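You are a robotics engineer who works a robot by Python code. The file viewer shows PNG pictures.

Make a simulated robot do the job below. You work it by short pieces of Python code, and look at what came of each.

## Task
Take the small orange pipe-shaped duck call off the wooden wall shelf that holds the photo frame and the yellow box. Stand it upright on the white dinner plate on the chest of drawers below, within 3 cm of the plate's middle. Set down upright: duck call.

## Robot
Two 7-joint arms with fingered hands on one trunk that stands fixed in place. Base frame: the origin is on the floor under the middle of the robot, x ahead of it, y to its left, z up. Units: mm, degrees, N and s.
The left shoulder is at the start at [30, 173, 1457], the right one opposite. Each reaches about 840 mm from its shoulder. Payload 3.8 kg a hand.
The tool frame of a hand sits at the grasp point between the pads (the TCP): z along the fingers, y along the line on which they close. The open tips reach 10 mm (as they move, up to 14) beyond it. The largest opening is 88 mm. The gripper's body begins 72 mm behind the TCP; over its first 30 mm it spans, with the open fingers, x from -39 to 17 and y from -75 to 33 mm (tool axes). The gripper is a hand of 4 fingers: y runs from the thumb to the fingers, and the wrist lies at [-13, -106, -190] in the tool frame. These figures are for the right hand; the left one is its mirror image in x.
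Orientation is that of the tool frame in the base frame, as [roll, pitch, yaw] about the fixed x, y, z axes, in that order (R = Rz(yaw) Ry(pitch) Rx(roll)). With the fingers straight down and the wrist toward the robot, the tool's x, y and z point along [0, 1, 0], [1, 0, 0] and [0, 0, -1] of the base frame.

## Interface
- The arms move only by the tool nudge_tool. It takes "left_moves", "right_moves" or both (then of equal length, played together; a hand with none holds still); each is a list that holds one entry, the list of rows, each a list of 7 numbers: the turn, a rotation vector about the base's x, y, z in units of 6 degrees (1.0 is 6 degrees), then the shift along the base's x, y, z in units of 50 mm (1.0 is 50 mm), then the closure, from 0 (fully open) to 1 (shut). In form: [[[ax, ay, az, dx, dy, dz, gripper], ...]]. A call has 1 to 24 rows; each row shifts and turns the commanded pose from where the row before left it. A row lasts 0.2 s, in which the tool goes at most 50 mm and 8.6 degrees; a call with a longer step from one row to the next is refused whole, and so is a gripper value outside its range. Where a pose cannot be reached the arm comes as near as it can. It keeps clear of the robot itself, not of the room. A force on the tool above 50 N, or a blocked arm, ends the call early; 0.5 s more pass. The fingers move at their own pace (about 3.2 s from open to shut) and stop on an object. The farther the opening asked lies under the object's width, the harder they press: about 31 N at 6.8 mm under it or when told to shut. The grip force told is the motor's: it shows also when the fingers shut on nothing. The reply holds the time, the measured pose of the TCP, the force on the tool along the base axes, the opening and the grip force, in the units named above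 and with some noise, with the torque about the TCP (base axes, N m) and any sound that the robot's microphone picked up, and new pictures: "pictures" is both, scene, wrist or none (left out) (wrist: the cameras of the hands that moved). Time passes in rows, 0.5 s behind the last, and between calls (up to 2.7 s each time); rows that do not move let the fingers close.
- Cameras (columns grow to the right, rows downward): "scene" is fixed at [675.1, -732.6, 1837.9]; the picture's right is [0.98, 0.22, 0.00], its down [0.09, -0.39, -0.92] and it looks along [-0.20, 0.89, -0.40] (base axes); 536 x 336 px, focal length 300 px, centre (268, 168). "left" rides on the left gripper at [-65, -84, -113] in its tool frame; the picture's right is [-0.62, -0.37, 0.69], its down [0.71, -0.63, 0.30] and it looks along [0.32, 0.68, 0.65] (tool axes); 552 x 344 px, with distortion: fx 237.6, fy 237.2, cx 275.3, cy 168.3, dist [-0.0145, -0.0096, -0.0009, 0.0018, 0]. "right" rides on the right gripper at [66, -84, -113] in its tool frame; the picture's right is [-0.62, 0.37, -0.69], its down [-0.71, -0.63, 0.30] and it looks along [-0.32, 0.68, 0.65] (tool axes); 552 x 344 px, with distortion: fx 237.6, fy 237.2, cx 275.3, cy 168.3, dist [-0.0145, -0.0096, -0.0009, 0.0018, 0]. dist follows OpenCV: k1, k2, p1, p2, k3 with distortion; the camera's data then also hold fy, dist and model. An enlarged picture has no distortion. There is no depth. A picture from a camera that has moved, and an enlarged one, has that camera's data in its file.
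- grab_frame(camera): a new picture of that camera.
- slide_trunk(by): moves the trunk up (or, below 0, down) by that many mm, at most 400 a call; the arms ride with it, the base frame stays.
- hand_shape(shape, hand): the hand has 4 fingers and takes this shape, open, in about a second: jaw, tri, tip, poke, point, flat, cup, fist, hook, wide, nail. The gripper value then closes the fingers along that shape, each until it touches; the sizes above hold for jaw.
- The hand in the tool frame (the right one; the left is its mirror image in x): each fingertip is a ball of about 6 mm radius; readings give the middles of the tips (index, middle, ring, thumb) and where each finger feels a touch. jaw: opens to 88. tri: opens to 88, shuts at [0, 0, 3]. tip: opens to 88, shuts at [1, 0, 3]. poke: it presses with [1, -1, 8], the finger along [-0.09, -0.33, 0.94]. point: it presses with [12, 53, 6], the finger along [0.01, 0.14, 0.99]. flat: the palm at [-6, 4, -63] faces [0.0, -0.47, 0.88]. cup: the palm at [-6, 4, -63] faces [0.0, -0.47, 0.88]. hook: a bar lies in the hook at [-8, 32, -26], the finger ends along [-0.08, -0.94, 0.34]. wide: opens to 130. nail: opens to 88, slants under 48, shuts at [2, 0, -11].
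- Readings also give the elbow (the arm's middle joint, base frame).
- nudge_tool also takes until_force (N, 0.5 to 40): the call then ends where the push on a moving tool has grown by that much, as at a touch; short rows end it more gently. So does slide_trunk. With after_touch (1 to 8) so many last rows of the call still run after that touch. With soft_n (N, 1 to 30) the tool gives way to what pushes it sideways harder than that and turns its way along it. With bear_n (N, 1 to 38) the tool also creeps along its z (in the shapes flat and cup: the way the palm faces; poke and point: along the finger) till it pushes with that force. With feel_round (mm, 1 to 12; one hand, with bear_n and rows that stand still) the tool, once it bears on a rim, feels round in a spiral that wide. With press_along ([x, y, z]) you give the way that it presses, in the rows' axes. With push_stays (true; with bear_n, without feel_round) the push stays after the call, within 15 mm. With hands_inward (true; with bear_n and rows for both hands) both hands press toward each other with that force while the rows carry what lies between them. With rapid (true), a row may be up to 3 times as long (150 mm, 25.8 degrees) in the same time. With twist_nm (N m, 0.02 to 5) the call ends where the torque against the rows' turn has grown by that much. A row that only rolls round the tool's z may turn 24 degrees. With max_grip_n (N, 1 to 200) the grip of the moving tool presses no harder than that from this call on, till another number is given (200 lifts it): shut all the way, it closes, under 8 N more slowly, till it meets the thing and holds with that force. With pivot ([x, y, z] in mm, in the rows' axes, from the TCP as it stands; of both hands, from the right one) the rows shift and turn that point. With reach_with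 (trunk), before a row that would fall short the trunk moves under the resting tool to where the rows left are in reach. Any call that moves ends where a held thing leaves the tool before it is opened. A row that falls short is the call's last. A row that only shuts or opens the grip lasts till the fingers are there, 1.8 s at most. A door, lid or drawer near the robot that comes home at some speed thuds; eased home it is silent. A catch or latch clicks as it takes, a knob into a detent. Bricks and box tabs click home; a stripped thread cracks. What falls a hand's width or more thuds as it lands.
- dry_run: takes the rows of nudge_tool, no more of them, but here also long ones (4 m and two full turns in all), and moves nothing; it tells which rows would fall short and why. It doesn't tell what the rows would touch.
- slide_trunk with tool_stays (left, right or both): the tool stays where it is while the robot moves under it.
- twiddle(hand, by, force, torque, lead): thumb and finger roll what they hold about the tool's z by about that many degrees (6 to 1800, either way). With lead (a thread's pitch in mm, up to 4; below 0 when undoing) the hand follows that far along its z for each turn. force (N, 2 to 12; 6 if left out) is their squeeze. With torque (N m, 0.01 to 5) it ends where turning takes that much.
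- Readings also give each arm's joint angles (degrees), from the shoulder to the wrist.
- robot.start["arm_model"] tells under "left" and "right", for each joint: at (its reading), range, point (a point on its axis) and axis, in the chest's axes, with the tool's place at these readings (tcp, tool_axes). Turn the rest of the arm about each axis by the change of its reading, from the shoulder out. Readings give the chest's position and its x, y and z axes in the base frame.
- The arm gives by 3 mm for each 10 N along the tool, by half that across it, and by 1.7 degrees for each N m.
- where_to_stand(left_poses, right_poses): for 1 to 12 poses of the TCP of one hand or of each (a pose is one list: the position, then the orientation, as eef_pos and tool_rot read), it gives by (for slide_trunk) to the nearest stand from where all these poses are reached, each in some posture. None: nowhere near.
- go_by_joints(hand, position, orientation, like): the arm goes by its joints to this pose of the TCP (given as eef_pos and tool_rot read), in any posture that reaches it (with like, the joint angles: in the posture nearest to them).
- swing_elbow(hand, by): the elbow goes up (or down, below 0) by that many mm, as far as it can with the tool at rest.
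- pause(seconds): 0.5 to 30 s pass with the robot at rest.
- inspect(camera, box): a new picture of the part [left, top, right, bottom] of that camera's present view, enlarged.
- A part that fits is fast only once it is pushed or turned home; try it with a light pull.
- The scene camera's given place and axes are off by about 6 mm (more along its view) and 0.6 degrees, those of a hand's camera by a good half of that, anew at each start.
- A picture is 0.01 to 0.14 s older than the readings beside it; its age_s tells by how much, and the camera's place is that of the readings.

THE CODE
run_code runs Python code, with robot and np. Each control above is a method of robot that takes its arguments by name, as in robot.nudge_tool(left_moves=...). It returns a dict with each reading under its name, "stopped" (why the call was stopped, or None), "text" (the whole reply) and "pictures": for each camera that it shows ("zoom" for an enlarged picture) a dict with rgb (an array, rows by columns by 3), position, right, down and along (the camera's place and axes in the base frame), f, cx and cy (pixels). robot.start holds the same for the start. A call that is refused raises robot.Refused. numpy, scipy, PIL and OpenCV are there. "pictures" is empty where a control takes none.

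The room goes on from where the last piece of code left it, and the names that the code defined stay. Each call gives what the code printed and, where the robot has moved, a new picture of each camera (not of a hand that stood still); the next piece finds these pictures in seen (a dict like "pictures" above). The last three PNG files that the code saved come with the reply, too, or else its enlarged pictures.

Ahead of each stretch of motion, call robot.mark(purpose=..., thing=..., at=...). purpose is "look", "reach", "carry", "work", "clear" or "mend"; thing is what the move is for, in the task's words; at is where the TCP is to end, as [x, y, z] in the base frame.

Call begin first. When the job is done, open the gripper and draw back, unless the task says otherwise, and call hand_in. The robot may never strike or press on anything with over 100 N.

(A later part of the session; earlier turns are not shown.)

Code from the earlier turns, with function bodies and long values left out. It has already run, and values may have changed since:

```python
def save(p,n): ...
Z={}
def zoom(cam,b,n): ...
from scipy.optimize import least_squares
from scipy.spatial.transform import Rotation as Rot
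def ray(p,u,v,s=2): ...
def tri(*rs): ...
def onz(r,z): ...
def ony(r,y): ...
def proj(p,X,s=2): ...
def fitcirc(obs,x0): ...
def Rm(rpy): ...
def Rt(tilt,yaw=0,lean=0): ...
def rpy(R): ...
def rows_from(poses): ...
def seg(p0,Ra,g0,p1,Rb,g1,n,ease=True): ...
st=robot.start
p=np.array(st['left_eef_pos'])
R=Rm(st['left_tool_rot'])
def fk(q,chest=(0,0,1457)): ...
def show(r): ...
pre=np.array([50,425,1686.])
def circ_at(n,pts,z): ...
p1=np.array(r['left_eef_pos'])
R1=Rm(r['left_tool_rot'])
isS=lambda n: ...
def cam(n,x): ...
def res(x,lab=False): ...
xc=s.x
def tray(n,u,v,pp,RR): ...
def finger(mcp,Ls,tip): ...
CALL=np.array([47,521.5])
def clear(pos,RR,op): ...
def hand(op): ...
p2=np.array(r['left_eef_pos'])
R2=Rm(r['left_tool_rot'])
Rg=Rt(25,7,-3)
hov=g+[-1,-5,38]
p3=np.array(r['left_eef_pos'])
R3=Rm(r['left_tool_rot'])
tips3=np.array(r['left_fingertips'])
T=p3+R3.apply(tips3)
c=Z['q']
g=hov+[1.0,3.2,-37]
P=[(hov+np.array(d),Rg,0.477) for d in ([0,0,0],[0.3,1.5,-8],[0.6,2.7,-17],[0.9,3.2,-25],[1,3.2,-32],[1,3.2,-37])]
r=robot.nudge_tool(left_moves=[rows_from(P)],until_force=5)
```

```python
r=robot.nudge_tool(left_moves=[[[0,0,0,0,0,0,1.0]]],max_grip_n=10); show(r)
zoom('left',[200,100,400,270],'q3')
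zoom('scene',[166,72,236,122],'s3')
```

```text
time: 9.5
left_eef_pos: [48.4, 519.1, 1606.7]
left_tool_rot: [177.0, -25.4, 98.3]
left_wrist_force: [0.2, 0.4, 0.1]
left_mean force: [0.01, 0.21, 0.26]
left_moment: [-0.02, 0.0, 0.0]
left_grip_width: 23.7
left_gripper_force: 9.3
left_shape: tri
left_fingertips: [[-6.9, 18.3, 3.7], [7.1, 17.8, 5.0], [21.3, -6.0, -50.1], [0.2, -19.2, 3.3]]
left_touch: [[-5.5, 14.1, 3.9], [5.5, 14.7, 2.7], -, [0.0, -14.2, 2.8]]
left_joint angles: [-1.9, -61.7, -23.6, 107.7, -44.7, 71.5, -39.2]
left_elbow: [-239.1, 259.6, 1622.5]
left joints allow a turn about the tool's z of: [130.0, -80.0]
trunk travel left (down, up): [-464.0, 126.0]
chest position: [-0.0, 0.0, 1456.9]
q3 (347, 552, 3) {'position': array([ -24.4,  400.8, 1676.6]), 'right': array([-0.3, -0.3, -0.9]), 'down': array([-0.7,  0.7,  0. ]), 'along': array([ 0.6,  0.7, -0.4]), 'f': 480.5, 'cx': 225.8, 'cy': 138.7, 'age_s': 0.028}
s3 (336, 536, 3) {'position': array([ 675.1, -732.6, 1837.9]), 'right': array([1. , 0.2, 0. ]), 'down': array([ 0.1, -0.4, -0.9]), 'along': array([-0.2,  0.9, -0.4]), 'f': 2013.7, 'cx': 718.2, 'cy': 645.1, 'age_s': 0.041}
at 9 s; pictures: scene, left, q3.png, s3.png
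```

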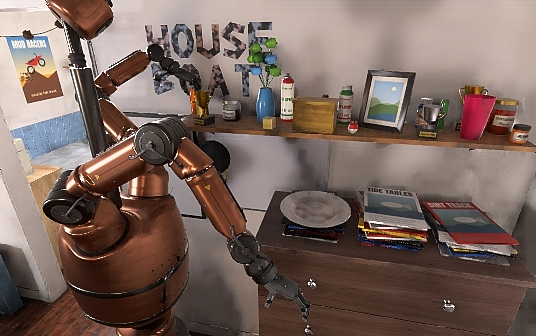

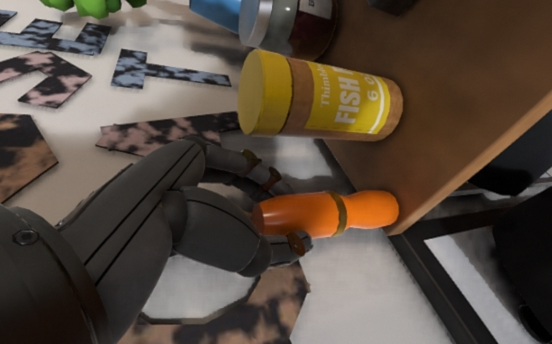

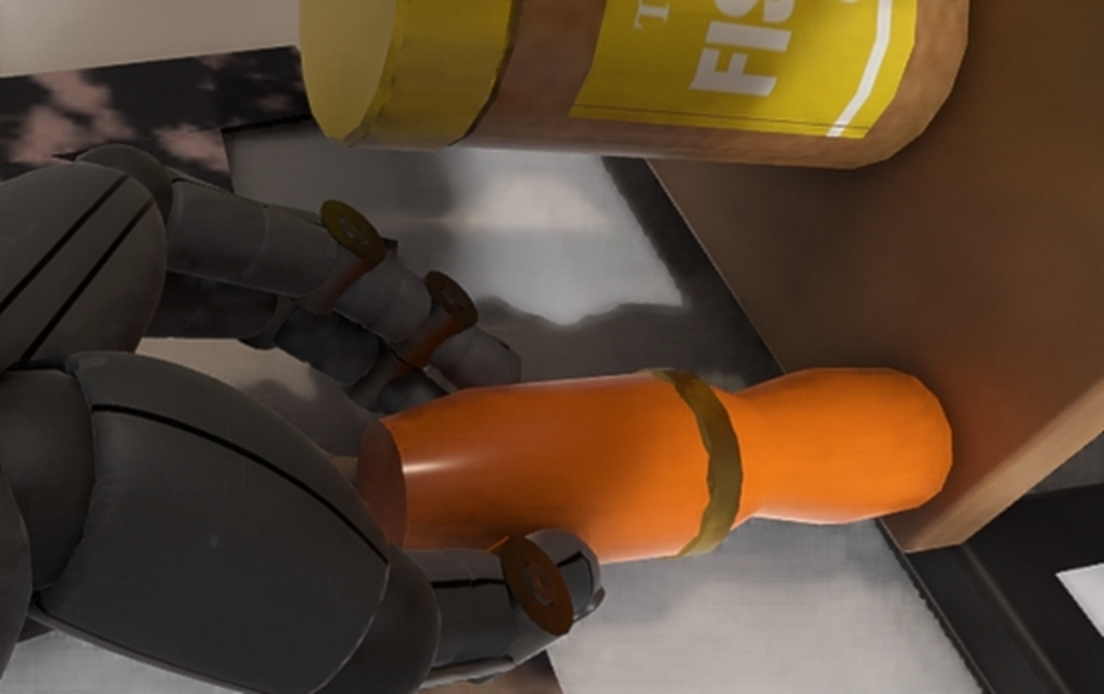

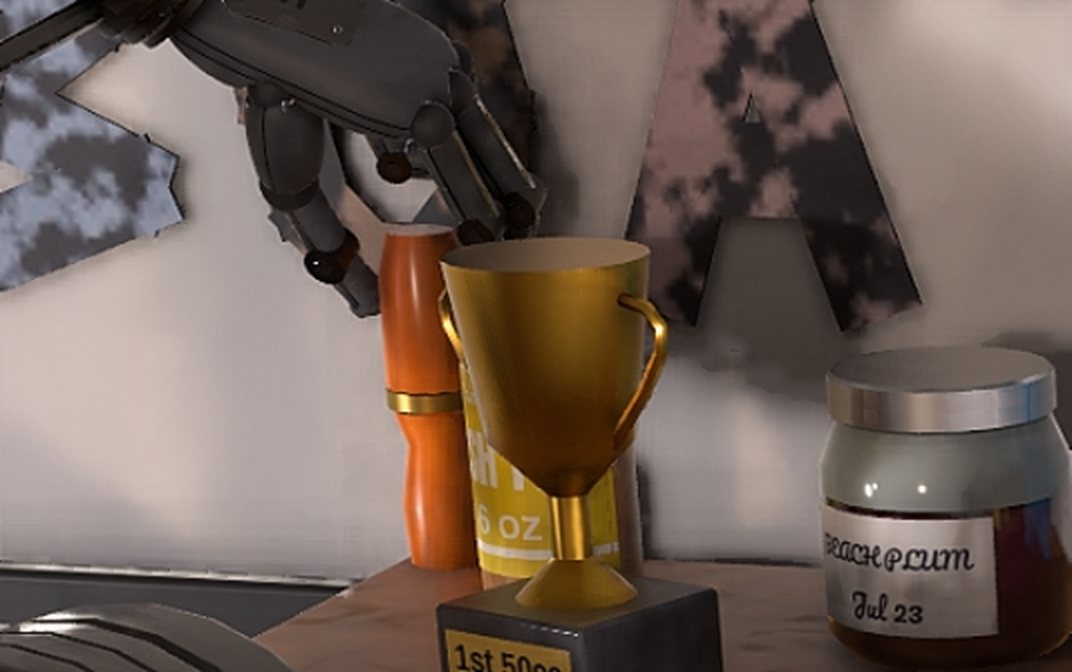

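```python
from scipy.interpolate import CubicSpline
def path(W,steps):
    W=np.array(W,float); t=np.r_[0,np.cumsum(np.linalg.norm(np.diff(W,axis=0),axis=1))]; cs=CubicSpline(t,W,bc_type='natural')
    s=np.r_[0,np.cumsum(steps)]; return cs(s/s[-1]*t[-1])
W1=[g,g+[-1,-3,28],[45,500,1685],[58,455,1745],[120,360,1776],[230,265,1760],[400,215,1680]]
Q1=path(W1,[6,12,18,24,30,34]+[38]*13+[32,24,14])
W2=[[400,215,1680],[535,205,1535],[605,228,1405],[626,270,1348],[629,285,1322]]
Q2=path(W2,[14,26,36,38,38,38,38,38,36,34,30,26,22,16,10])
print(Q1); print([clear(a,Rg,27)['i'][0] for a in Q1[:8]],[clear(a,Rg,27)['r'][1] for a in Q1[:8]])
rows1=rows_from([(a,Rg,1) for a in Q1]); rows2=rows_from([(a,Rg,1) for a in Q2])
d1=robot.dry_run(left_moves=[rows1])['text']; print(d1)
d2=robot.dry_run(left_moves=[rows_from([(a,Rg,1) for a in list(Q1[::2])+list(Q2[1::2])])])['text']; print(d2)
if d1.startswith('every row') and d2.startswith('every row'):
    robot.mark(purpose='carry',thing='orange duck call',at=[629,285,1304])
    r=robot.nudge_tool(left_moves=[rows1]); show(r)
    zoom('left',[200,100,400,270],'q4')
    zoom('scene',[166,50,320,150],'s4')
```

```text
[[  47.1  518.2 1607.6]
 [  46.9  517.7 1612.9]
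 [  46.5  516.7 1623.6]
 [  45.9  514.5 1639.5]
 [  45.1  509.5 1660.3]
 [  45.   499.8 1685.4]
 [  47.6  484.6 1712.3]
 [  54.6  463.1 1737.9]
 [  66.4  437.9 1756.5]
 [  82.7  410.5 1767.9]
 [ 102.4  382.3 1773.9]
 [ 124.5  354.6 1776.2]
 [ 148.2  328.8 1776.1]
 [ 173.3  305.3 1773.5]
 [ 199.5  284.4 1768.5]
 [ 226.9  266.8 1761. ]
 [ 255.2  252.5 1751. ]
 [ 284.2  241.3 1738.8]
 [ 313.8  232.4 1724.9]
 [ 343.9  225.4 1709.8]
 [ 369.5  220.4 1696.3]
 [ 388.8  217.  1686. ]
 [ 400.   215.  1680. ]]
[7, 9, 14, 22, 35, 52, 75, 100] [7, 8, 8, 11, 16, 25, 41, 62]
every row is in reach
left fingertips at the last pose, as now bent (base frame): [[419.0, 213.0, 1673.0], [417.0, 226.0, 1678.0], [392.0, 212.0, 1732.0], [382.0, 215.0, 1674.0]]
every row is in reach
left fingertips at the last pose, as now bent (base frame): [[648.0, 283.0, 1315.0], [646.0, 296.0, 1320.0], [621.0, 282.0, 1374.0], [611.0, 285.0, 1316.0]]
time: 14.4
left_eef_pos: [401.8, 216.6, 1678.1]
left_tool_rot: [176.8, -25.1, 98.8]
left_wrist_force: [0.4, 0.4, -0.5]
left_moment: [0.0, 0.0, 0.0]
left_grip_width: 24.2
left_gripper_force: 10.0
left_shape: tri
left_fingertips: [[-6.9, 18.3, 3.7], [8.1, 18.0, 3.7], [21.2, -3.8, -55.6], [0.1, -18.8, 2.0]]
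left_touch: [[-5.6, 13.8, 2.8], [7.7, 13.8, 3.9], -, [-0.2, -15.4, 2.9]]
left_joint angles: [48.0, -10.8, 69.9, 93.6, -47.6, 71.7, 23.7]
left_elbow: [21.2, 225.7, 1777.9]
left joints allow a turn about the tool's z of: [90.0, -120.0]
trunk travel left (down, up): [-464.0, 126.0]
chest position: [0.2, 0.0, 1456.7]
q4 (347, 552, 3) {'position': array([ 329.2,   99.3, 1747.5]), 'right': array([-0.3, -0.3, -0.9]), 'down': array([-0.7,  0.7, -0. ]), 'along': array([ 0.6,  0.7, -0.4]), 'f': 480.5, 'cx': 225.8, 'cy': 138.7, 'age_s': 0.035}
s4 (336, 536, 3) {'position': array([ 675.1, -732.6, 1837.9]), 'right': array([1. , 0.2, 0. ]), 'down': array([ 0.1, -0.4, -0.9]), 'along': array([-0.2,  0.9, -0.4]), 'f': 1006.8, 'cx': 352.0, 'cy': 396.5, 'age_s': 0.048}
at 14 s; pictures: scene, left, q4.png, s4.png
```

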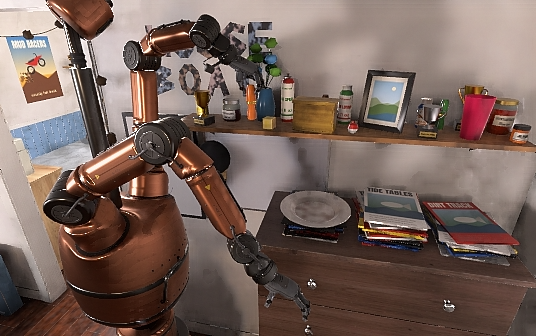

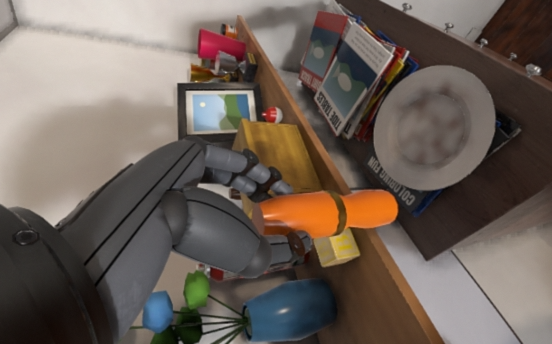

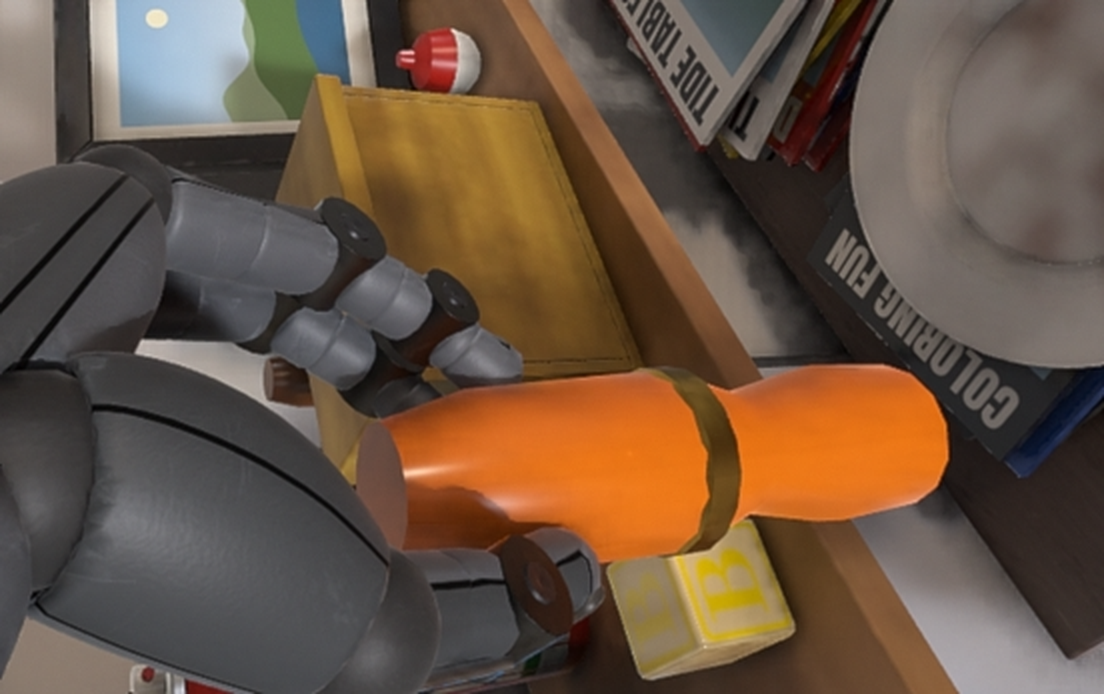

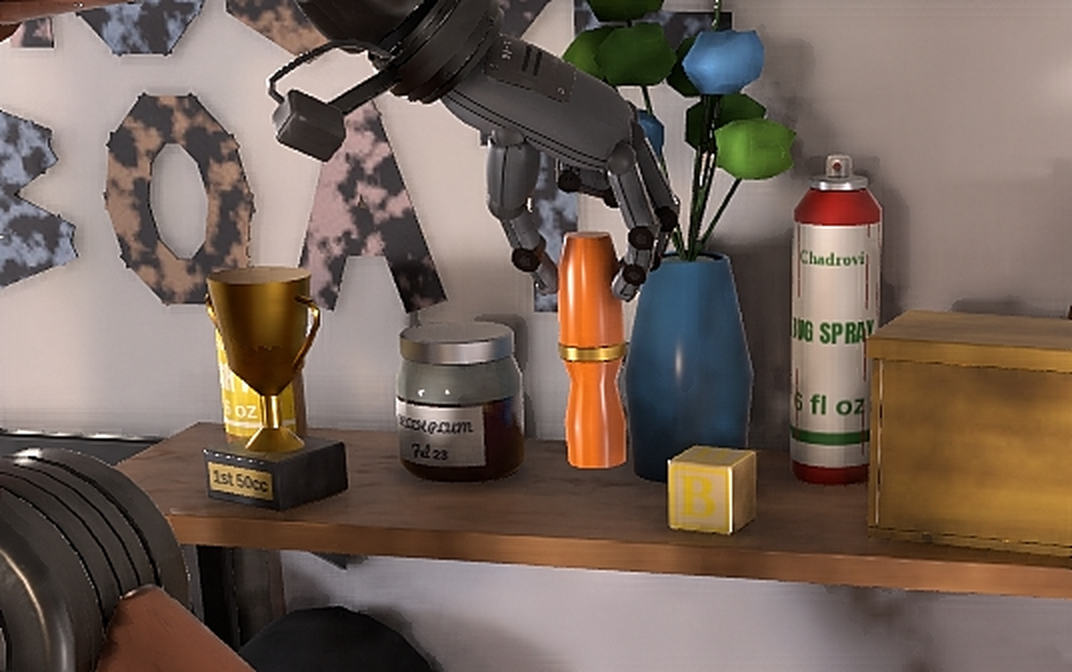

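```python
zoom('left',[360,55,520,205],'p4')
def sim(q,Q):
    q=np.array(q,float);out=[]
    for a,RR in Q:
        q0=q.copy()
        def f(x):
            t,Rr,_=fk(x); return np.r_[t-a,(Rr*RR.inv()).as_rotvec(degrees=True)*5,(x-q0)*0.02]
        q=least_squares(f,q).x; pts=fk(q)[2]; out.append((q.copy(),pts[3],pts[5]))
    return out
o=sim([-1.9,-61.7,-23.6,107.7,-44.7,71.5,-39.2],[(a,Rg) for a in Q1]); print(o[-1])
for a in sim(r['left_joint angles'],[(a,Rg) for a in Q2]): print(*a)
```

```text
p4 (347, 552, 3) {'position': array([ 329.2,   99.3, 1747.5]), 'right': array([-0.3, -0.3, -0.9]), 'down': array([-0.7,  0.7, -0. ]), 'along': array([ 0.6,  0.7, -0.4]), 'f': 531.3, 'cx': -101.1, 'cy': 261.7, 'age_s': 0.035}
(array([ 45.6, -10.6,  68. ,  93.6, -47.8,  71.9,  23.6]), array([  20.9,  230.4, 1776.4]), array([ 294.1,  132.7, 1851.6]))
[ 47.2 -11.3  68.7  93.6 -46.8  71.2  22.9] [  19.4  226.5 1777.1] [ 294.1  132.7 1851.6]
[ 49.7  -8.4  73.   94.1 -50.2  71.5  25.9] [  31.7  236.3 1775.4] [ 304.7  131.7 1841.9]
[ 43.5   2.   74.8  94.8 -61.8  77.   33.7] [  68.2  273.7 1763.3] [ 324.1  130.  1823.8]
[ 35.9  10.8  71.5  95.3 -70.7  79.9  39.3] [ 107.1  295.  1747.8] [ 350.7  127.8 1798.3]
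[ 31.2  17.4  67.9  95.2 -77.   80.5  43. ] [ 140.   304.2 1732.8] [ 377.8  125.7 1770.4]
[ 28.1  23.1  64.6  94.9 -82.3  80.   45.9] [ 168.5  308.5 1717.4] [ 403.5  123.9 1740.9]
[ 26.   28.2  61.5  94.4 -87.   78.9  48.6] [ 193.8  310.5 1701.1] [ 427.3  122.8 1709.3]
[ 24.6  33.1  58.6  93.9 -91.5  77.4  51.1] [ 216.3  311.5 1683.8] [ 448.7  122.5 1675.5]
[ 24.   37.6  55.9  93.3 -95.8  75.6  53.4] [ 235.6  312.7 1665.5] [ 468.   125.  1640.5]
[ 24.2  41.4  53.5  92.4 -99.5  73.4  55. ] [ 250.5  315.2 1647.9] [ 484.3  132.  1607.9]
[  25.1   44.6   51.5   91.2 -102.8   70.9   55.7] [ 260.8  319.6 1631.6] [ 498.1  144.4 1578.8]
[  26.5   47.    49.9   89.8 -105.3   68.3   55.8] [ 266.7  325.7 1617.9] [ 509.   160.8 1555.1]
[  28.    48.9   48.6   88.8 -107.4   65.9   55.7] [ 270.2  331.9 1606.3] [ 516.5  176.8 1534.9]
[  29.3   50.4   47.6   88.2 -109.3   63.9   56.1] [ 272.4  337.4 1596.5] [ 520.6  189.5 1516.7]
[  30.2   51.5   46.8   88.  -110.9   62.6   56.8] [ 273.9  341.2 1589.3] [ 522.4  197.8 1502.6]
[  30.8   52.3   46.2   87.9 -111.9   61.8   57.2] [ 274.7  343.5 1584.6] [ 523.1  202.7 1493.6]
at 14 s; pictures: p4.png
```

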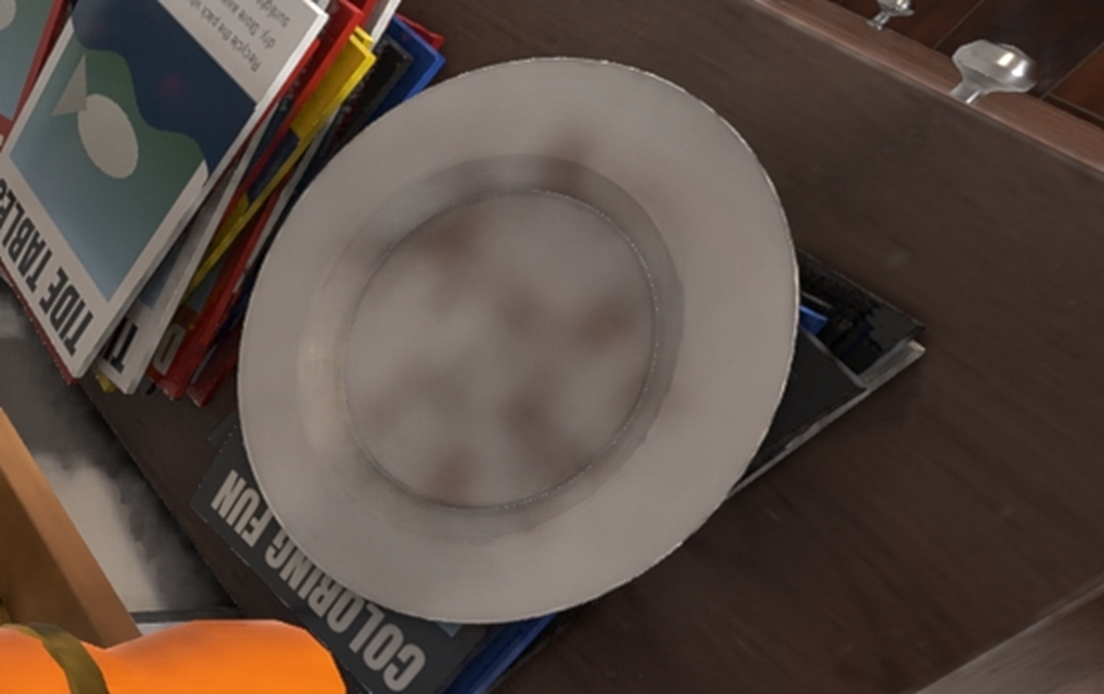

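```python
Z['p4c']=cam('p4',xc)
wellp=[(520,189),(657,315),(345,380),(480,509),(600,457),(400,241),(620,230),(385,470)]
print('well',fitcirc([('fc',[(308,315),(480,236),(673,340),(510,423),(600,265),(370,385)]),('dc',[(620,250),(709,340),(462,430),(545,528),(650,470),(520,297)]),('p4c',wellp)],[600,200,1100,70]))
o=sim(st['left_joint angles'],[(a,b) for a,b,c in seg(p,R,0,pre,Rt(50),0,22)]); print(o[-1],'real [4.2, -67.8, 1.9, 115.9, -47.0, 73.5, -41.6] [-255.8, 204.6, 1609.6]')
o=sim([4.2, -67.8, 1.9, 115.9, -47.0, 73.5, -41.6],[(a,b) for a,b,c in seg(pre,Rt(50),0,hov,Rg,0,18)]); print(o[-1],'real [-2.1, -58.3, -20.6, 100.8, -42.6, 76.1, -39.8] [-224.8, 261.5, 1637.0]')
qn=r['left_joint angles']
for ym in (205,150,100):
  for yawE in (-30,-10,7,30,60):
    Q=path([[400,215,1680],[535,ym,1535],[605,(ym+251)/2,1405],[626,270,1348],[629,285,1322]],[1]*30)
    o=sim(qn,[(a,Rt(25,7+(yawE-7)*min(1,i/24),-3)) for i,a in enumerate(Q)]); print(ym,yawE,o[15][1],*o[-1])
```

```text
well (array([ 627.2,  285.1, 1212.2,   77.2]), np.float64(4.550310095411348))
(array([  4.6, -68. ,   1.7, 116.4, -47.1,  72.9, -41.7]), array([-254.9,  203.6, 1609.8]), array([ -55.9,  287.6, 1817.6])) real [4.2, -67.8, 1.9, 115.9, -47.0, 73.5, -41.6] [-255.8, 204.6, 1609.6]
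(array([ -2.9, -58.6, -20.3, 100.4, -42.8,  76.9, -39.3]), array([-227.2,  264.3, 1633.1]), array([ -59.8,  432.6, 1816.1])) real [-2.1, -58.3, -20.6, 100.8, -42.6, 76.1, -39.8] [-224.8, 261.5, 1637.0]
205 -30 [ 172.4  337.9 1697.6] [  46.2   50.2   54.8   92.8 -102.6   33.5   16.6] [ 231.   396.8 1578.7] [ 494.9  283.  1493.6]
205 -10 [ 194.3  327.  1690.7] [  38.9   50.6   51.2   92.7 -113.2   49.1   43.7] [ 252.1  372.7 1583.9] [ 503.7  237.2 1493.6]
205 7 [ 214.   314.1 1684.1] [  31.6   52.9   47.8   87.9 -112.6   62.8   56.8] [ 274.8  346.1 1580.8] [ 523.1  202.7 1493.6]
205 30 [ 239.6  292.4 1674. ] [  22.    58.6   43.7   75.  -107.7   79.4   68.1] [ 306.4  303.8 1565.1] [ 563.7  167.9 1493.6]
205 60 [ 208.    65.2 1705.7] [159.2 -76.3 121.1  43.1 -10.6  70.3  55.8] [ 337.4  114.  1541.2] [ 631.   150.9 1493.6]
150 -30 [ 206.4  323.1 1684.4] [  47.3   51.4   57.    92.8 -103.4   35.    16. ] [ 230.7  400.4 1572.4] [ 494.9  283.  1493.6]
150 -10 [ 225.   304.3 1680.6] [  39.    50.8   51.4   92.7 -113.2   49.2   43.6] [ 252.1  373.  1583.3] [ 503.7  237.2 1493.6]
150 7 [ 156.3   86.2 1742.9] [149.2 -55.6 126.7  88.  -26.2  10.6  25.9] [ 283.1  118.8 1652.3] [ 523.1  202.7 1493.6]
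150 30 [ 176.1   59.2 1723.3] [148.4 -64.8 122.4  75.  -19.2  32.7  41.2] [ 300.8   90.8 1615.1] [ 563.7  167.9 1493.6]
150 60 [ 211.1   38.2 1689.8] [158.9 -76.8 119.6  43.1  -9.   70.2  55.2] [ 337.4  112.3 1539.9] [ 631.   150.9 1493.6]
100 -30 [ 141.5  117.6 1756.6] [186.3 -37.3 173.4  92.8 -31.1   1.7 -25.6] [ 251.4  280.9 1668.3] [ 494.9  282.9 1493.6]
100 -10 [ 147.9   83.5 1745.7] [157.6 -46.6 137.8  92.7 -30.4   0.5   7.9] [ 272.2  173.1 1672.8] [ 503.7  237.2 1493.6]
100 7 [ 157.8   59.  1732.5] [149.  -55.8 126.4  88.  -25.   10.5  24.9] [ 283.2  117.9 1651.9] [ 523.1  202.7 1493.6]
100 30 [ 177.7   33.8 1709.9] [148.  -65.4 121.3  75.  -17.3  32.5  40. ] [ 300.9   88.1 1613.5] [ 563.7  167.9 1493.6]
100 60 [ 214.4   17.5 1673.7] [158.7 -77.2 118.5  43.1  -7.8  70.1  54.7] [ 337.4  111.  1538.8] [ 631.   150.9 1493.6]
at 14 s; pictures: none, as the robot has not moved
```

```python
def ik_el(a,RR,ey,q0):
    def f(x):
        t,Rr,pts=fk(x); return np.r_[t-a,(Rr*RR.inv()).as_rotvec(degrees=True)*5,(pts[3][1]-ey)]
    s=least_squares(f,q0); return s.x,np.abs(s.fun).max()
upT=Rg.inv().apply([0,0,1])
for tgt in ([590,215,1420],[610,240,1375]):
  for ey in (170,210):
    qt,e=ik_el(np.array(tgt,float),Rg,ey,[10,45,30,93,-100,60,60]); print(tgt,ey,qt,round(e,2))
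    for s_ in np.linspace(0,1,7):
        q=np.array(qn)*(1-s_)+qt*s_; t,Rr,pts=fk(q); print('   tcp',t,'tilt',round(np.degrees(np.arccos(Rr.apply(upT)[2])),1),'elb',pts[3],'wr',pts[5])
    print('   then',*sim(qt,[(a,Rg) for a in path([tgt,[626,274,1340],[629,285,1304]],[1]*10)])[-1])
```

```text
[590, 215, 1420] 170 [-31.5  34.7 -29.6  93.8 -63.2  35.4  50.9] 0.0
   tcp [ 401.3  215.4 1678.4] tilt 0.2 elb [  22.   228.  1776.9] wr [ 296.3  131.9 1850. ]
   tcp [ 440.5  244.7 1648.2] tilt 8.0 elb [  48.4  263.8 1768.2] wr [ 331.1  182.7 1826. ]
   tcp [ 483.1  256.1 1599. ] tilt 12.9 elb [  86.6  282.5 1757.3] wr [ 375.9  208.2 1782.4]
   tcp [ 521.3  251.8 1540.2] tilt 14.4 elb [ 129.7  281.2 1746.4] wr [ 419.8  208.4 1727.9]
   tcp [ 550.8  239.1 1482.9] tilt 12.6 elb [ 170.   260.  1736.6] wr [ 454.2  190.  1671.8]
   tcp [ 572.3  225.6 1439.1] tilt 7.6 elb [ 200.9  221.4 1728.5] wr [ 475.3  162.3 1623.5]
   tcp [ 590.  215. 1420.] tilt 0.0 elb [ 216.9  170.  1722.1] wr [ 484.1  132.7 1591.6]
   then [-21.3  50.7 -36.9  88.3 -70.4  17.2  61.8] [ 286.4  163.3 1655.2] [ 523.2  202.7 1475.6]
[590, 215, 1420] 210 [-17.4  31.9  -9.5  93.8 -74.7  43.6  55.8] 0.0
   tcp [ 401.3  215.4 1678.4] tilt 0.2 elb [  22.   228.  1776.9] wr [ 296.3  131.9 1850. ]
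   tcp [ 437.3  245.1 1654.4] tilt 6.3 elb [  46.6  261.2 1769. ] wr [ 327.4  175.5 1829.1]
   tcp [ 476.9  260.  1614.1] tilt 10.0 elb [  80.9  281.3 1758.8] wr [ 367.2  199.4 1792.2]
   tcp [ 514.9  260.3 1563.5] tilt 11.0 elb [ 120.4  286.1 1747.5] wr [ 408.3  202.7 1744.4]
   tcp [ 547.   249.5 1509.5] tilt 9.5 elb [ 160.3  274.9 1736.2] wr [ 443.8  188.6 1691.3]
   tcp [ 571.6  232.8 1459.4] tilt 5.7 elb [ 195.7  248.8 1725.5] wr [ 469.4  163.1 1638.6]
code22:11: RuntimeWarning: invalid value encountered in arccos
  q=np.array(qn)*(1-s_)+qt*s_; t,Rr,pts=fk(q); print('   tcp',t,'tilt',round(np.degrees(np.arccos(Rr.apply(upT)[2])),1),'elb',pts[3],'wr',pts[5])
   tcp [ 590.  215. 1420.] tilt nan elb [ 222.4  210.  1715.5] wr [ 484.1  132.7 1591.6]
   then [ -8.1  45.8 -15.9  88.3 -87.2  28.8  67.6] [ 283.3  217.3 1654.7] [ 523.2  202.7 1475.6]
[610, 240, 1375] 170 [-26.   40.4 -30.1  91.7 -66.6  29.2  54.6] 0.0
   tcp [ 401.3  215.4 1678.4] tilt 0.2 elb [  22.   228.  1776.9] wr [ 296.3  131.9 1850. ]
   tcp [ 447.8  251.5 1644.3] tilt 8.9 elb [  53.1  267.1 1766.9] wr [ 337.6  190.4 1821.9]
   tcp [ 496.3  268.4 1587.9] tilt 14.1 elb [  96.3  287.6 1753.4] wr [ 388.1  221.3 1770.9]
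   tcp [ 538.6  268.1 1519.8] tilt 15.5 elb [ 144.5  286.7 1738.7] wr [ 436.  225. 1707.]
   tcp [ 569.9  258.5 1452.9] tilt 13.4 elb [ 189.8  264.6 1724.2] wr [ 472.5  209.3 1641.4]
   tcp [ 591.7  248.  1400.6] tilt 8.0 elb [ 225.4  224.2 1710.8] wr [ 494.4  184.4 1584.7]
   tcp [ 610.  240. 1375.] tilt 0.0 elb [ 246.2  170.  1698.7] wr [ 504.1  157.7 1546.6]
   then [-20.5  50.2 -35.4  88.3 -72.1  18.   62.7] [ 286.2  167.3 1655.7] [ 523.2  202.7 1475.6]
[610, 240, 1375] 210 [-14.   37.5 -12.2  91.7 -78.5  37.5  59.4] 0.0
   tcp [ 401.3  215.4 1678.4] tilt 0.2 elb [  22.   228.  1776.9] wr [ 296.3  131.9 1850. ]
   tcp [ 444.4  252.4 1650.9] tilt 7.1 elb [  51.   264.6 1767.8] wr [ 333.8  183.6 1825.4]
   tcp [ 490.2  273.3 1603.8] tilt 11.1 elb [  90.2  286.7 1755.1] wr [ 379.6  213.3 1781.5]
   tcp [ 532.7  277.7 1544.2] tilt 12.1 elb [ 134.7  291.8 1740.4] wr [ 425.3  220.2 1724.7]
   tcp [ 567.1  269.7 1480.7] tilt 10.3 elb [ 179.1  279.7 1724.8] wr [ 463.4  208.4 1662. ]
   tcp [ 592.2  255.4 1421.6] tilt 6.2 elb [ 218.4  251.5 1709.2] wr [ 489.7  185.2 1600.4]
   tcp [ 610.  240. 1375.] tilt 0.0 elb [ 248.4  210.  1693.9] wr [ 504.2  157.7 1546.6]
   then [ -8.4  45.8 -16.3  88.3 -86.9  28.5  67.6] [ 283.3  216.2 1654.8] [ 523.2  202.7 1475.6]
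at 14 s; pictures: none, as the robot has not moved
```

```python
tgt=np.array([590,195,1410.]); qt,e=ik_el(tgt,Rg,150,[-31,35,-30,93,-63,35,50]); print(qt,e)
ys=[]
for s_ in np.linspace(0,1,9):
    q=np.array(qn)*(1-s_)+qt*s_; t,Rr,pts=fk(q); ys.append(t[1]); print('   tcp',t,'base',t-92*Rr.apply(upT),'elb',pts[3],'wr',pts[5])
assert max(ys)<257
robot.mark(purpose='carry',thing='orange duck call',at=[628,283,1304])
r=robot.go_by_joints(hand='left',position=[float(a) for a in tgt],orientation=rpy(Rg),like=[float(a) for a in qt]); show(r)
zoom('left',[200,100,400,270],'q5')
zoom('scene',[240,120,400,240],'s5')
```

```text
[-35.4  37.5 -32.9  94.  -61.3  34.4  52.7] 2.2737367544323206e-13
   tcp [ 401.3  215.4 1678.4] base [ 401.   215.6 1586.4] elb [  22.   228.  1776.9] wr [ 296.3  131.9 1850. ]
   tcp [ 431.2  237.6 1655.7] base [ 433.8  226.9 1564.4] elb [  41.9  257.6 1770.2] wr [ 322.5  173.  1833. ]
   tcp [ 464.3  248.7 1620.3] base [ 467.2  229.9 1530.3] elb [  70.  277. 1762.] wr [ 356.4  198.6 1802.7]
   tcp [ 496.5  248.7 1576.3] base [ 497.8  225.  1487.4] elb [ 103.1  284.3 1753.1] wr [ 392.6  207.6 1763.2]
   tcp [ 524.4  240.2 1528.6] base [ 523.4  215.2 1440.1] elb [ 137.5  278.8 1744.4] wr [ 426.   201.7 1719. ]
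   tcp [ 546.6  227.5 1482.5] base [ 543.2  204.5 1393.5] elb [ 169.5  260.9 1736.5] wr [ 452.7  185.  1674.4]
   tcp [ 563.4  214.6 1443.8] base [ 558.9  196.7 1353.7] elb [ 195.6  232.  1729.7] wr [ 470.9  162.2 1633.9]
   tcp [ 577.   203.8 1417.9] base [ 573.4  193.9 1326.6] elb [ 213.2  194.1 1723.9] wr [ 481.   137.3 1601.7]
   tcp [ 590.  195. 1410.] base [ 590.  195. 1318.] elb [ 220.2  150.  1718.7] wr [ 484.1  112.7 1581.6]
time: 18.0
left_eef_pos: [589.5, 195.9, 1409.3]
left_tool_rot: [176.6, -25.1, 98.6]
left_wrist_force: [-0.3, 1.6, -1.3]
left_moment: [0.01, -0.04, 0.04]
left_grip_width: 22.2
left_gripper_force: 9.9
left_shape: tri
left_fingertips: [[-6.8, 17.3, 3.4], [6.8, 18.2, 2.5], [21.2, -3.8, -55.6], [-0.3, -19.1, 3.1]]
left_touch: [[-5.1, 14.4, 4.3], [6.5, 13.4, 3.0], -, [-0.2, -14.7, 2.5]]
left_joint angles: [-35.6, 37.6, -33.1, 94.0, -61.2, 34.5, 52.8]
left_elbow: [216.9, 148.6, 1717.6]
trunk travel left (down, up): [-464.0, 126.0]
chest position: [0.2, 0.0, 1457.2]
q5 (347, 552, 3) {'position': array([ 518.5,   77.9, 1478.7]), 'right': array([-0.3, -0.3, -0.9]), 'down': array([-0.7,  0.7, -0. ]), 'along': array([ 0.6,  0.7, -0.4]), 'f': 480.5, 'cx': 225.8, 'cy': 138.7, 'age_s': 0.052}
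s5 (336, 536, 3) {'position': array([ 675.1, -732.6, 1837.9]), 'right': array([1. , 0.2, 0. ]), 'down': array([ 0.1, -0.4, -0.9]), 'along': array([-0.2,  0.9, -0.4]), 'f': 839.0, 'cx': 122.4, 'cy': 134.4, 'age_s': 0.032}
at 18 s; pictures: scene, left, q5.png, s5.png
```

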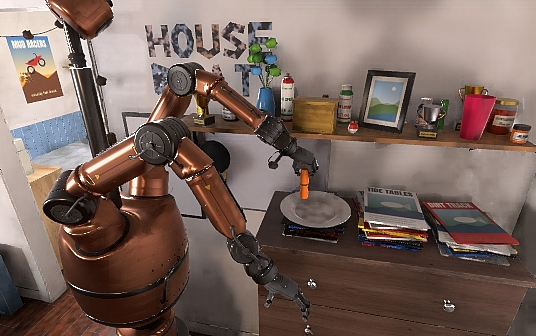

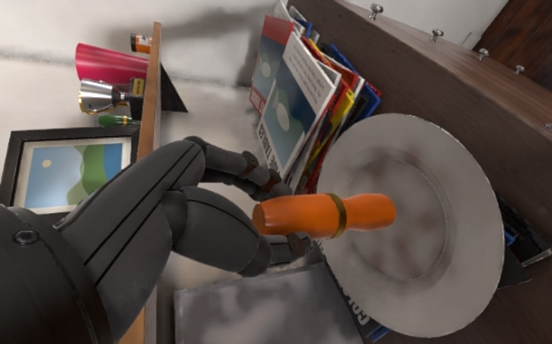

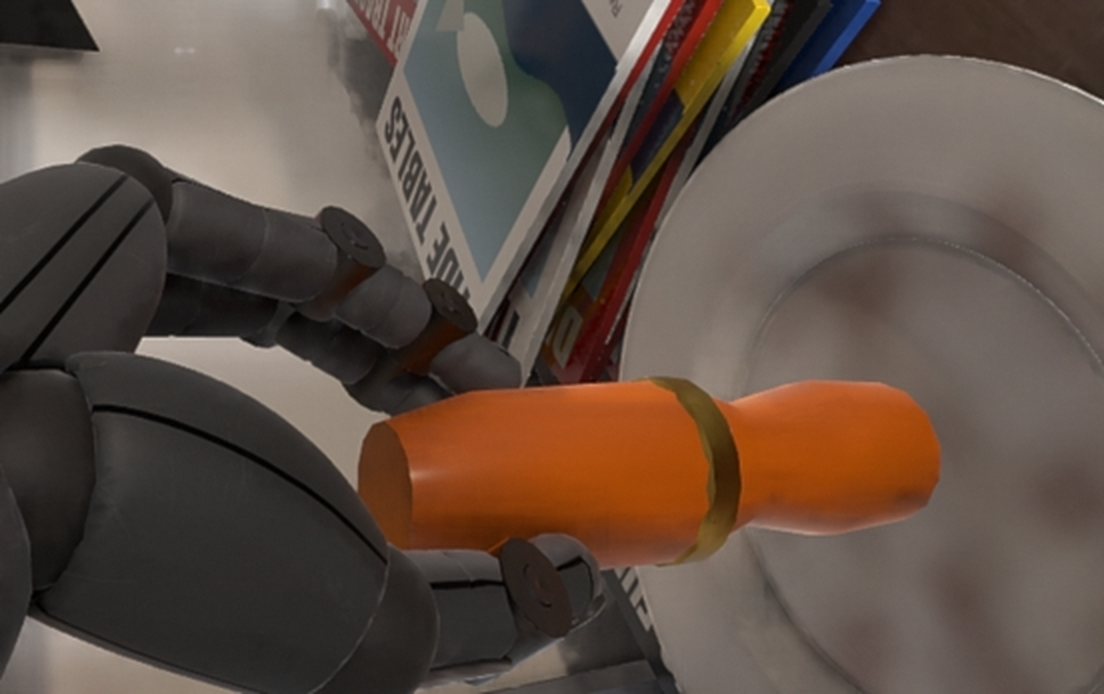

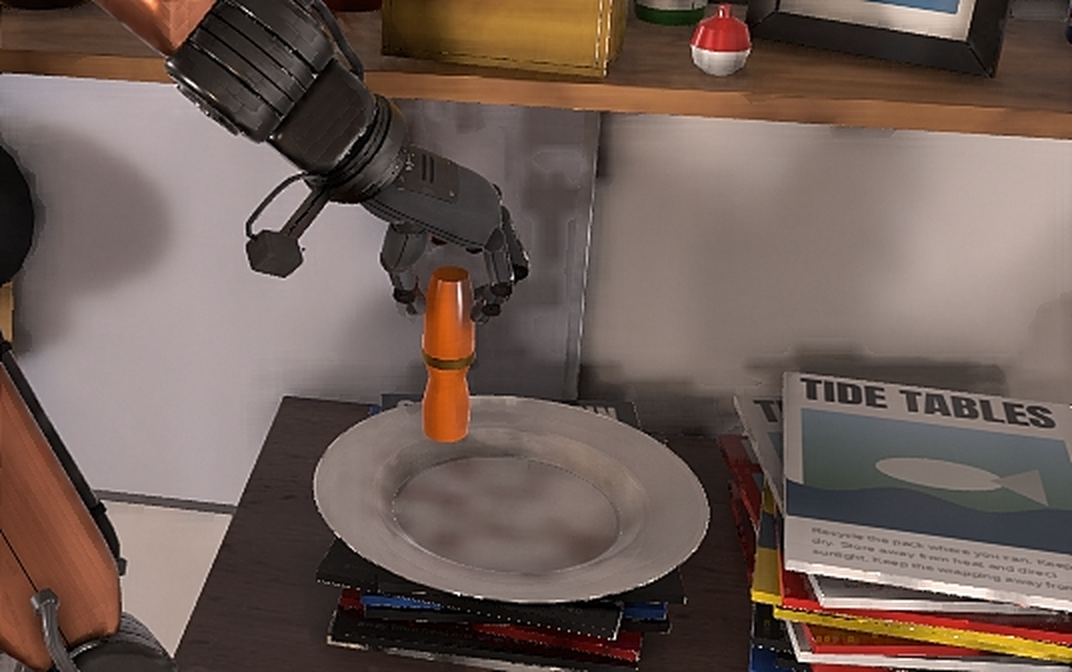

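```python
zoom('scene',[278,163,334,205],'s6')
zoom('left',[310,105,515,344],'p5')
zoom('left',[240,160,410,268],'q6')
```

```text
s6 (336, 536, 3) {'position': array([ 675.1, -732.6, 1837.9]), 'right': array([1. , 0.2, 0. ]), 'down': array([ 0.1, -0.4, -0.9]), 'along': array([-0.2,  0.9, -0.4]), 'f': 2397.2, 'cx': -36.0, 'cy': 40.0, 'age_s': 0.032}
p5 (347, 552, 3) {'position': array([ 518.5,   77.9, 1478.7]), 'right': array([-0.3, -0.3, -0.9]), 'down': array([-0.7,  0.7, -0. ]), 'along': array([ 0.6,  0.7, -0.4]), 'f': 328.5, 'cx': 121.3, 'cy': 89.4, 'age_s': 0.052}
q6 (347, 552, 3) {'position': array([ 518.5,   77.9, 1478.7]), 'right': array([-0.3, -0.3, -0.9]), 'down': array([-0.7,  0.7, -0. ]), 'along': array([ 0.6,  0.7, -0.4]), 'f': 754.3, 'cx': 117.1, 'cy': 26.4, 'age_s': 0.052}
at 18 s; pictures: s6.png, p5.png, q6.png
```

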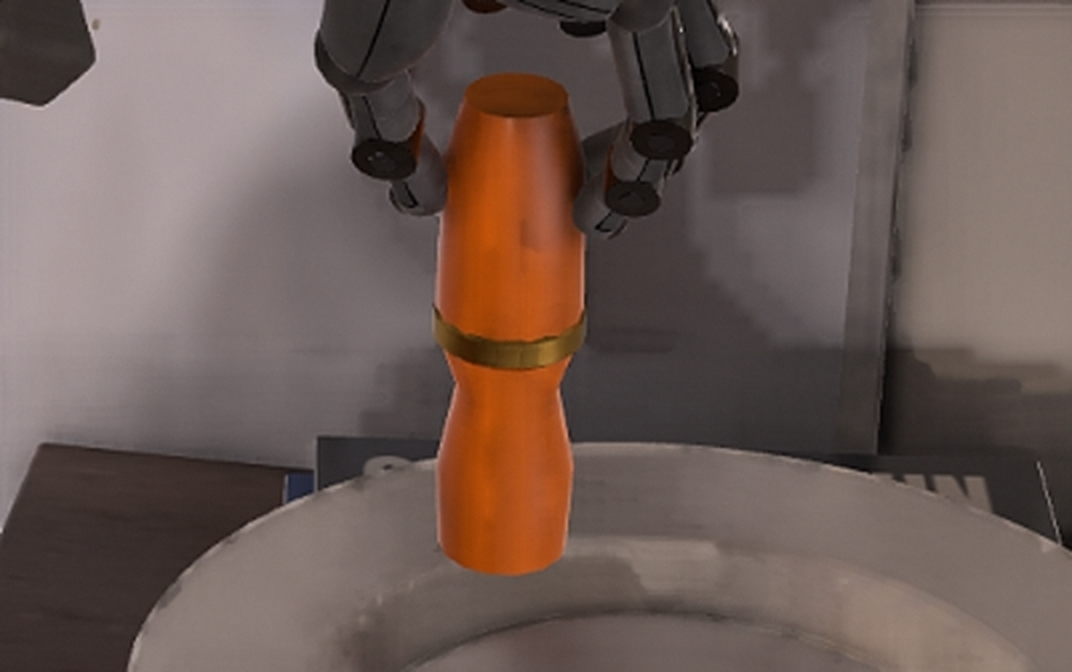

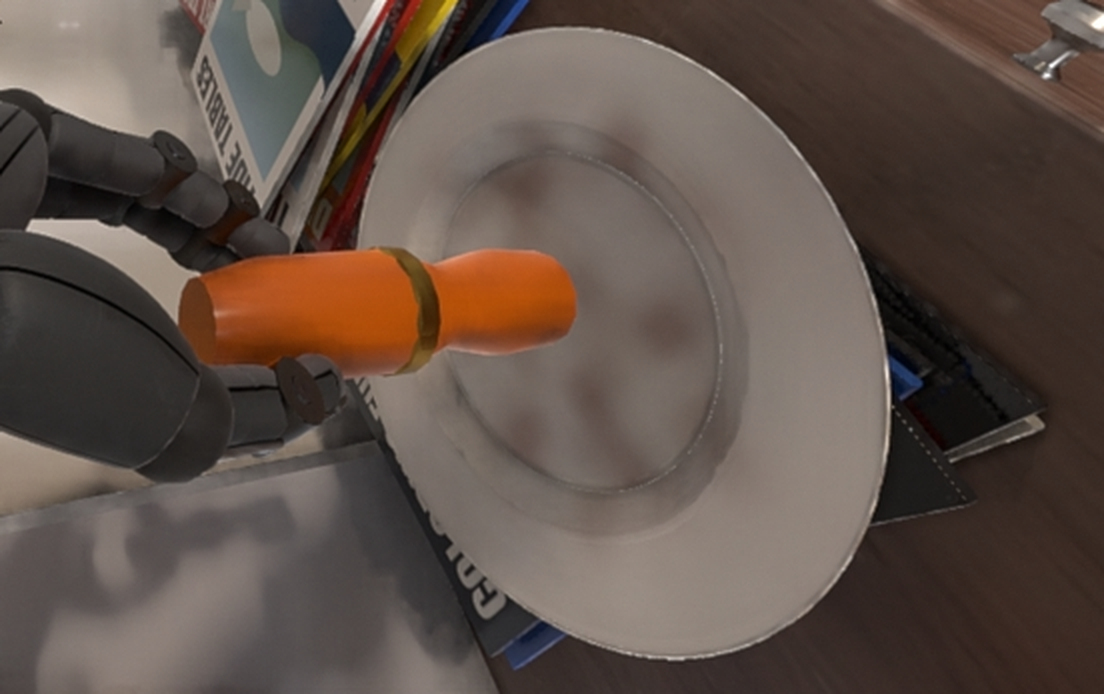

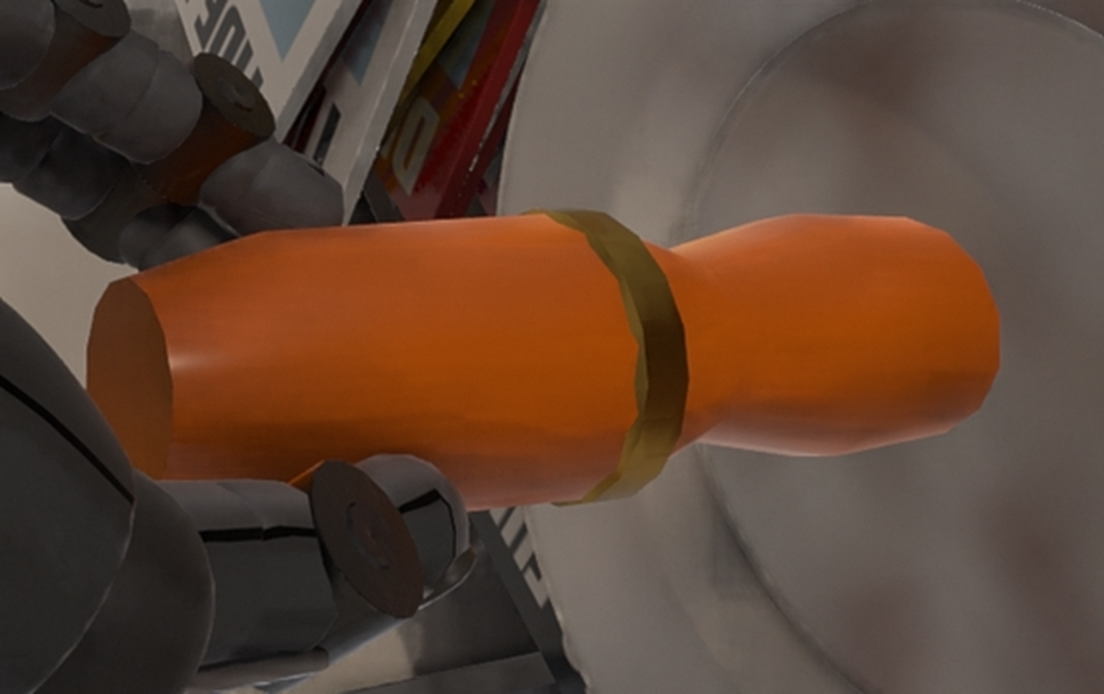

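```python
for n in ['s6','p5','q6','q2','s2']: Z[n+'c']=cam(n,xc)
def cres(C,nv,rad,n,pts):
    a=np.cross(nv,[1,0,0]);a/=np.linalg.norm(a);b=np.cross(nv,a);t=np.linspace(0,2*np.pi,1441)[:,None]
    uv=proj(n,C+rad*(a*np.cos(t)+b*np.sin(t))); sc=((C-Z[n]['position'])@Z[n]['along'])/Z[n]['f']/2; o=[]
    for q in pts:
        i=np.argmin(np.linalg.norm(uv[:-1]-q,axis=1)); d=uv[i+1]-uv[i]; d/=np.linalg.norm(d); e=q-uv[i]; o.append((d[0]*e[1]-d[1]*e[0])*sc)
    return o
def nvec(x): v=np.array([x[0],x[1],1.]); return v/np.linalg.norm(v)
def fitcall(top,bot,x0):
    def f(x):
        nv=nvec(x[3:5]);o=[(x[5]-111)/2,(x[6]-10.7),(x[7]-13.7)]
        for n,pts in top:o+=cres(x[:3]+nv*x[5],nv,x[6],n,pts)
        for n,pts in bot:o+=cres(x[:3],nv,x[7],n,pts)
        return o
    s=least_squares(f,[*x0,0,0,111,10.7,13.7]); return s.x,np.abs(s.fun).max()
xa,e=fitcall([('s6c',[(466,95),(517,73),(568,97),(516,118)]),('q6c',[(128,277),(87,370),(174,395),(160,325),(167,460),(97,310)])],[('s6c',[(441,548),(465,568),(505,575),(545,569),(566,551)]),('q6c',[(945,231),(982,267),(999,318),(998,368),(981,408)])],[590,200,1318])
print('now',xa[:3],np.degrees(xa[3:5]),xa[5:],e)
xb,e=fitcall([('s2c',[(386,230),(421,224),(456,230),(421,236)]),('q2c',[(378,417),(358,470),(405,500),(398,450),(400,545)])],[('s2c',[(414,563),(428,569),(448,571),(470,568)]),('q2c',[(917,376),(938,400),(950,435),(948,470),(930,495)])],[47,521,1515])
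print('on shelf',xb[:3],np.degrees(xb[3:5]),xb[5:],e)
def fitpl(ob,x0):
    s=least_squares(lambda x:sum([cres(x[:3],nvec(x[3:5]),x[5],n,pts) for n,pts in ob],[]),x0); return s.x[:3],np.degrees(s.x[3:5]),s.x[5],np.abs(s.fun).max()
WO=[('fc',[(308,315),(480,236),(673,340),(510,423),(600,265)]),('p4c',wellp),('p5c',[(550,152),(722,350),(605,491),(460,400),(460,205),(670,215),(680,455),(520,463)])]
print(fitpl(WO,[628,286,1212,0,0,77]))
print(fitpl([('fc',[(181,285),(460,141),(812,325),(540,470),(300,418),(700,200),(270,177),(740,428)]),('p4c',[(560,57),(800,300),(238,380),(490,623),(730,495)]),('p5c',[(570,27),(891,390),(675,659),(362,215),(860,250),(510,597)])],[628,286,1229,0,0,135]))
```

```text
now [ 590.6  201.9 1316.9] [-0.5 -2.5] [110.6  10.7  14. ] 0.3718701586602275
on shelf [  46.9  520.7 1515.1] [0.1 0.2] [110.8  11.1  13.6] 0.5746869863435058
(array([ 627.1,  284.8, 1212. ]), array([0.7, 0.5]), np.float64(78.8743145428068), np.float64(2.625726778571415))
(array([ 627.6,  285.5, 1229.5]), array([0.3, 0.3]), np.float64(135.63252926142087), np.float64(1.2472384299476593))
at 18 s; pictures: none, as the robot has not moved
```

```python
nv=nvec(xa[3:5]-xb[3:5]*0.5); ax=np.cross(nv,[0,0,1]); dR=Rot.from_rotvec(ax); Rp=dR*Rg
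off=dR.apply(xa[:3]-tgt); place=np.array([627.4,285.2,1212])-off; above=place+[0,0,10]; print(place)
Q=path([tgt,[610,240,1365],above+[-2,-5,14],above],[10,18,24,26,24,20,15,10,6])
P=[(a,Rot.from_rotvec(ax*min(1,i/7))*Rg,1) for i,a in enumerate(Q)]
print(*sim(r['left_joint angles'],[(a,b) for a,b,c in P])[-1])
robot.mark(purpose='carry',thing='orange duck call',at=[float(a) for a in place])
r=robot.nudge_tool(left_moves=[rows_from(P)]); show(r)
zoom('scene',[286,178,346,220],'s7')
zoom('left',[240,160,410,268],'q7')
```

```text
[ 627.7  282.5 1305.3]
[-19.9  48.  -34.5  87.8 -62.9  17.9  53.2] [ 280.2  174.8 1663.3] [ 523.4  207.9 1491.4]
time: 20.6
left_eef_pos: [629.6, 282.7, 1315.2]
left_tool_rot: [177.4, -22.5, 98.0]
left_wrist_force: [0.5, 0.3, -0.5]
left_moment: [-0.01, 0.0, -0.03]
left_grip_width: 23.7
left_gripper_force: 10.4
left_shape: tri
left_fingertips: [[-6.3, 17.2, 3.6], [6.8, 18.2, 2.5], [21.2, -3.8, -55.6], [-0.4, -18.2, 2.2]]
left_touch: [[-6.5, 13.2, 3.5], [6.7, 14.4, 3.5], -, [0.0, -15.5, 3.1]]
left_joint angles: [-20.3, 48.0, -35.1, 88.0, -62.7, 17.5, 53.4]
left_elbow: [278.8, 172.2, 1663.0]
left joints allow a turn about the tool's z of: [90.0, -100.0]
trunk travel left (down, up): [-464.0, 126.0]
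chest position: [0.4, -0.1, 1457.2]
s7 (336, 536, 3) {'position': array([ 675.1, -732.6, 1837.9]), 'right': array([1. , 0.2, 0. ]), 'down': array([ 0.1, -0.4, -0.9]), 'along': array([-0.2,  0.9, -0.4]), 'f': 2397.2, 'cx': -116.0, 'cy': -80.0, 'age_s': 0.047}
q7 (347, 552, 3) {'position': array([ 556.3,  170.3, 1390.7]), 'right': array([-0.3, -0.3, -0.9]), 'down': array([-0.7,  0.7, -0. ]), 'along': array([ 0.6,  0.6, -0.5]), 'f': 754.3, 'cx': 117.1, 'cy': 26.4, 'age_s': 0.034}
at 21 s; pictures: scene, left, s7.png, q7.png
```

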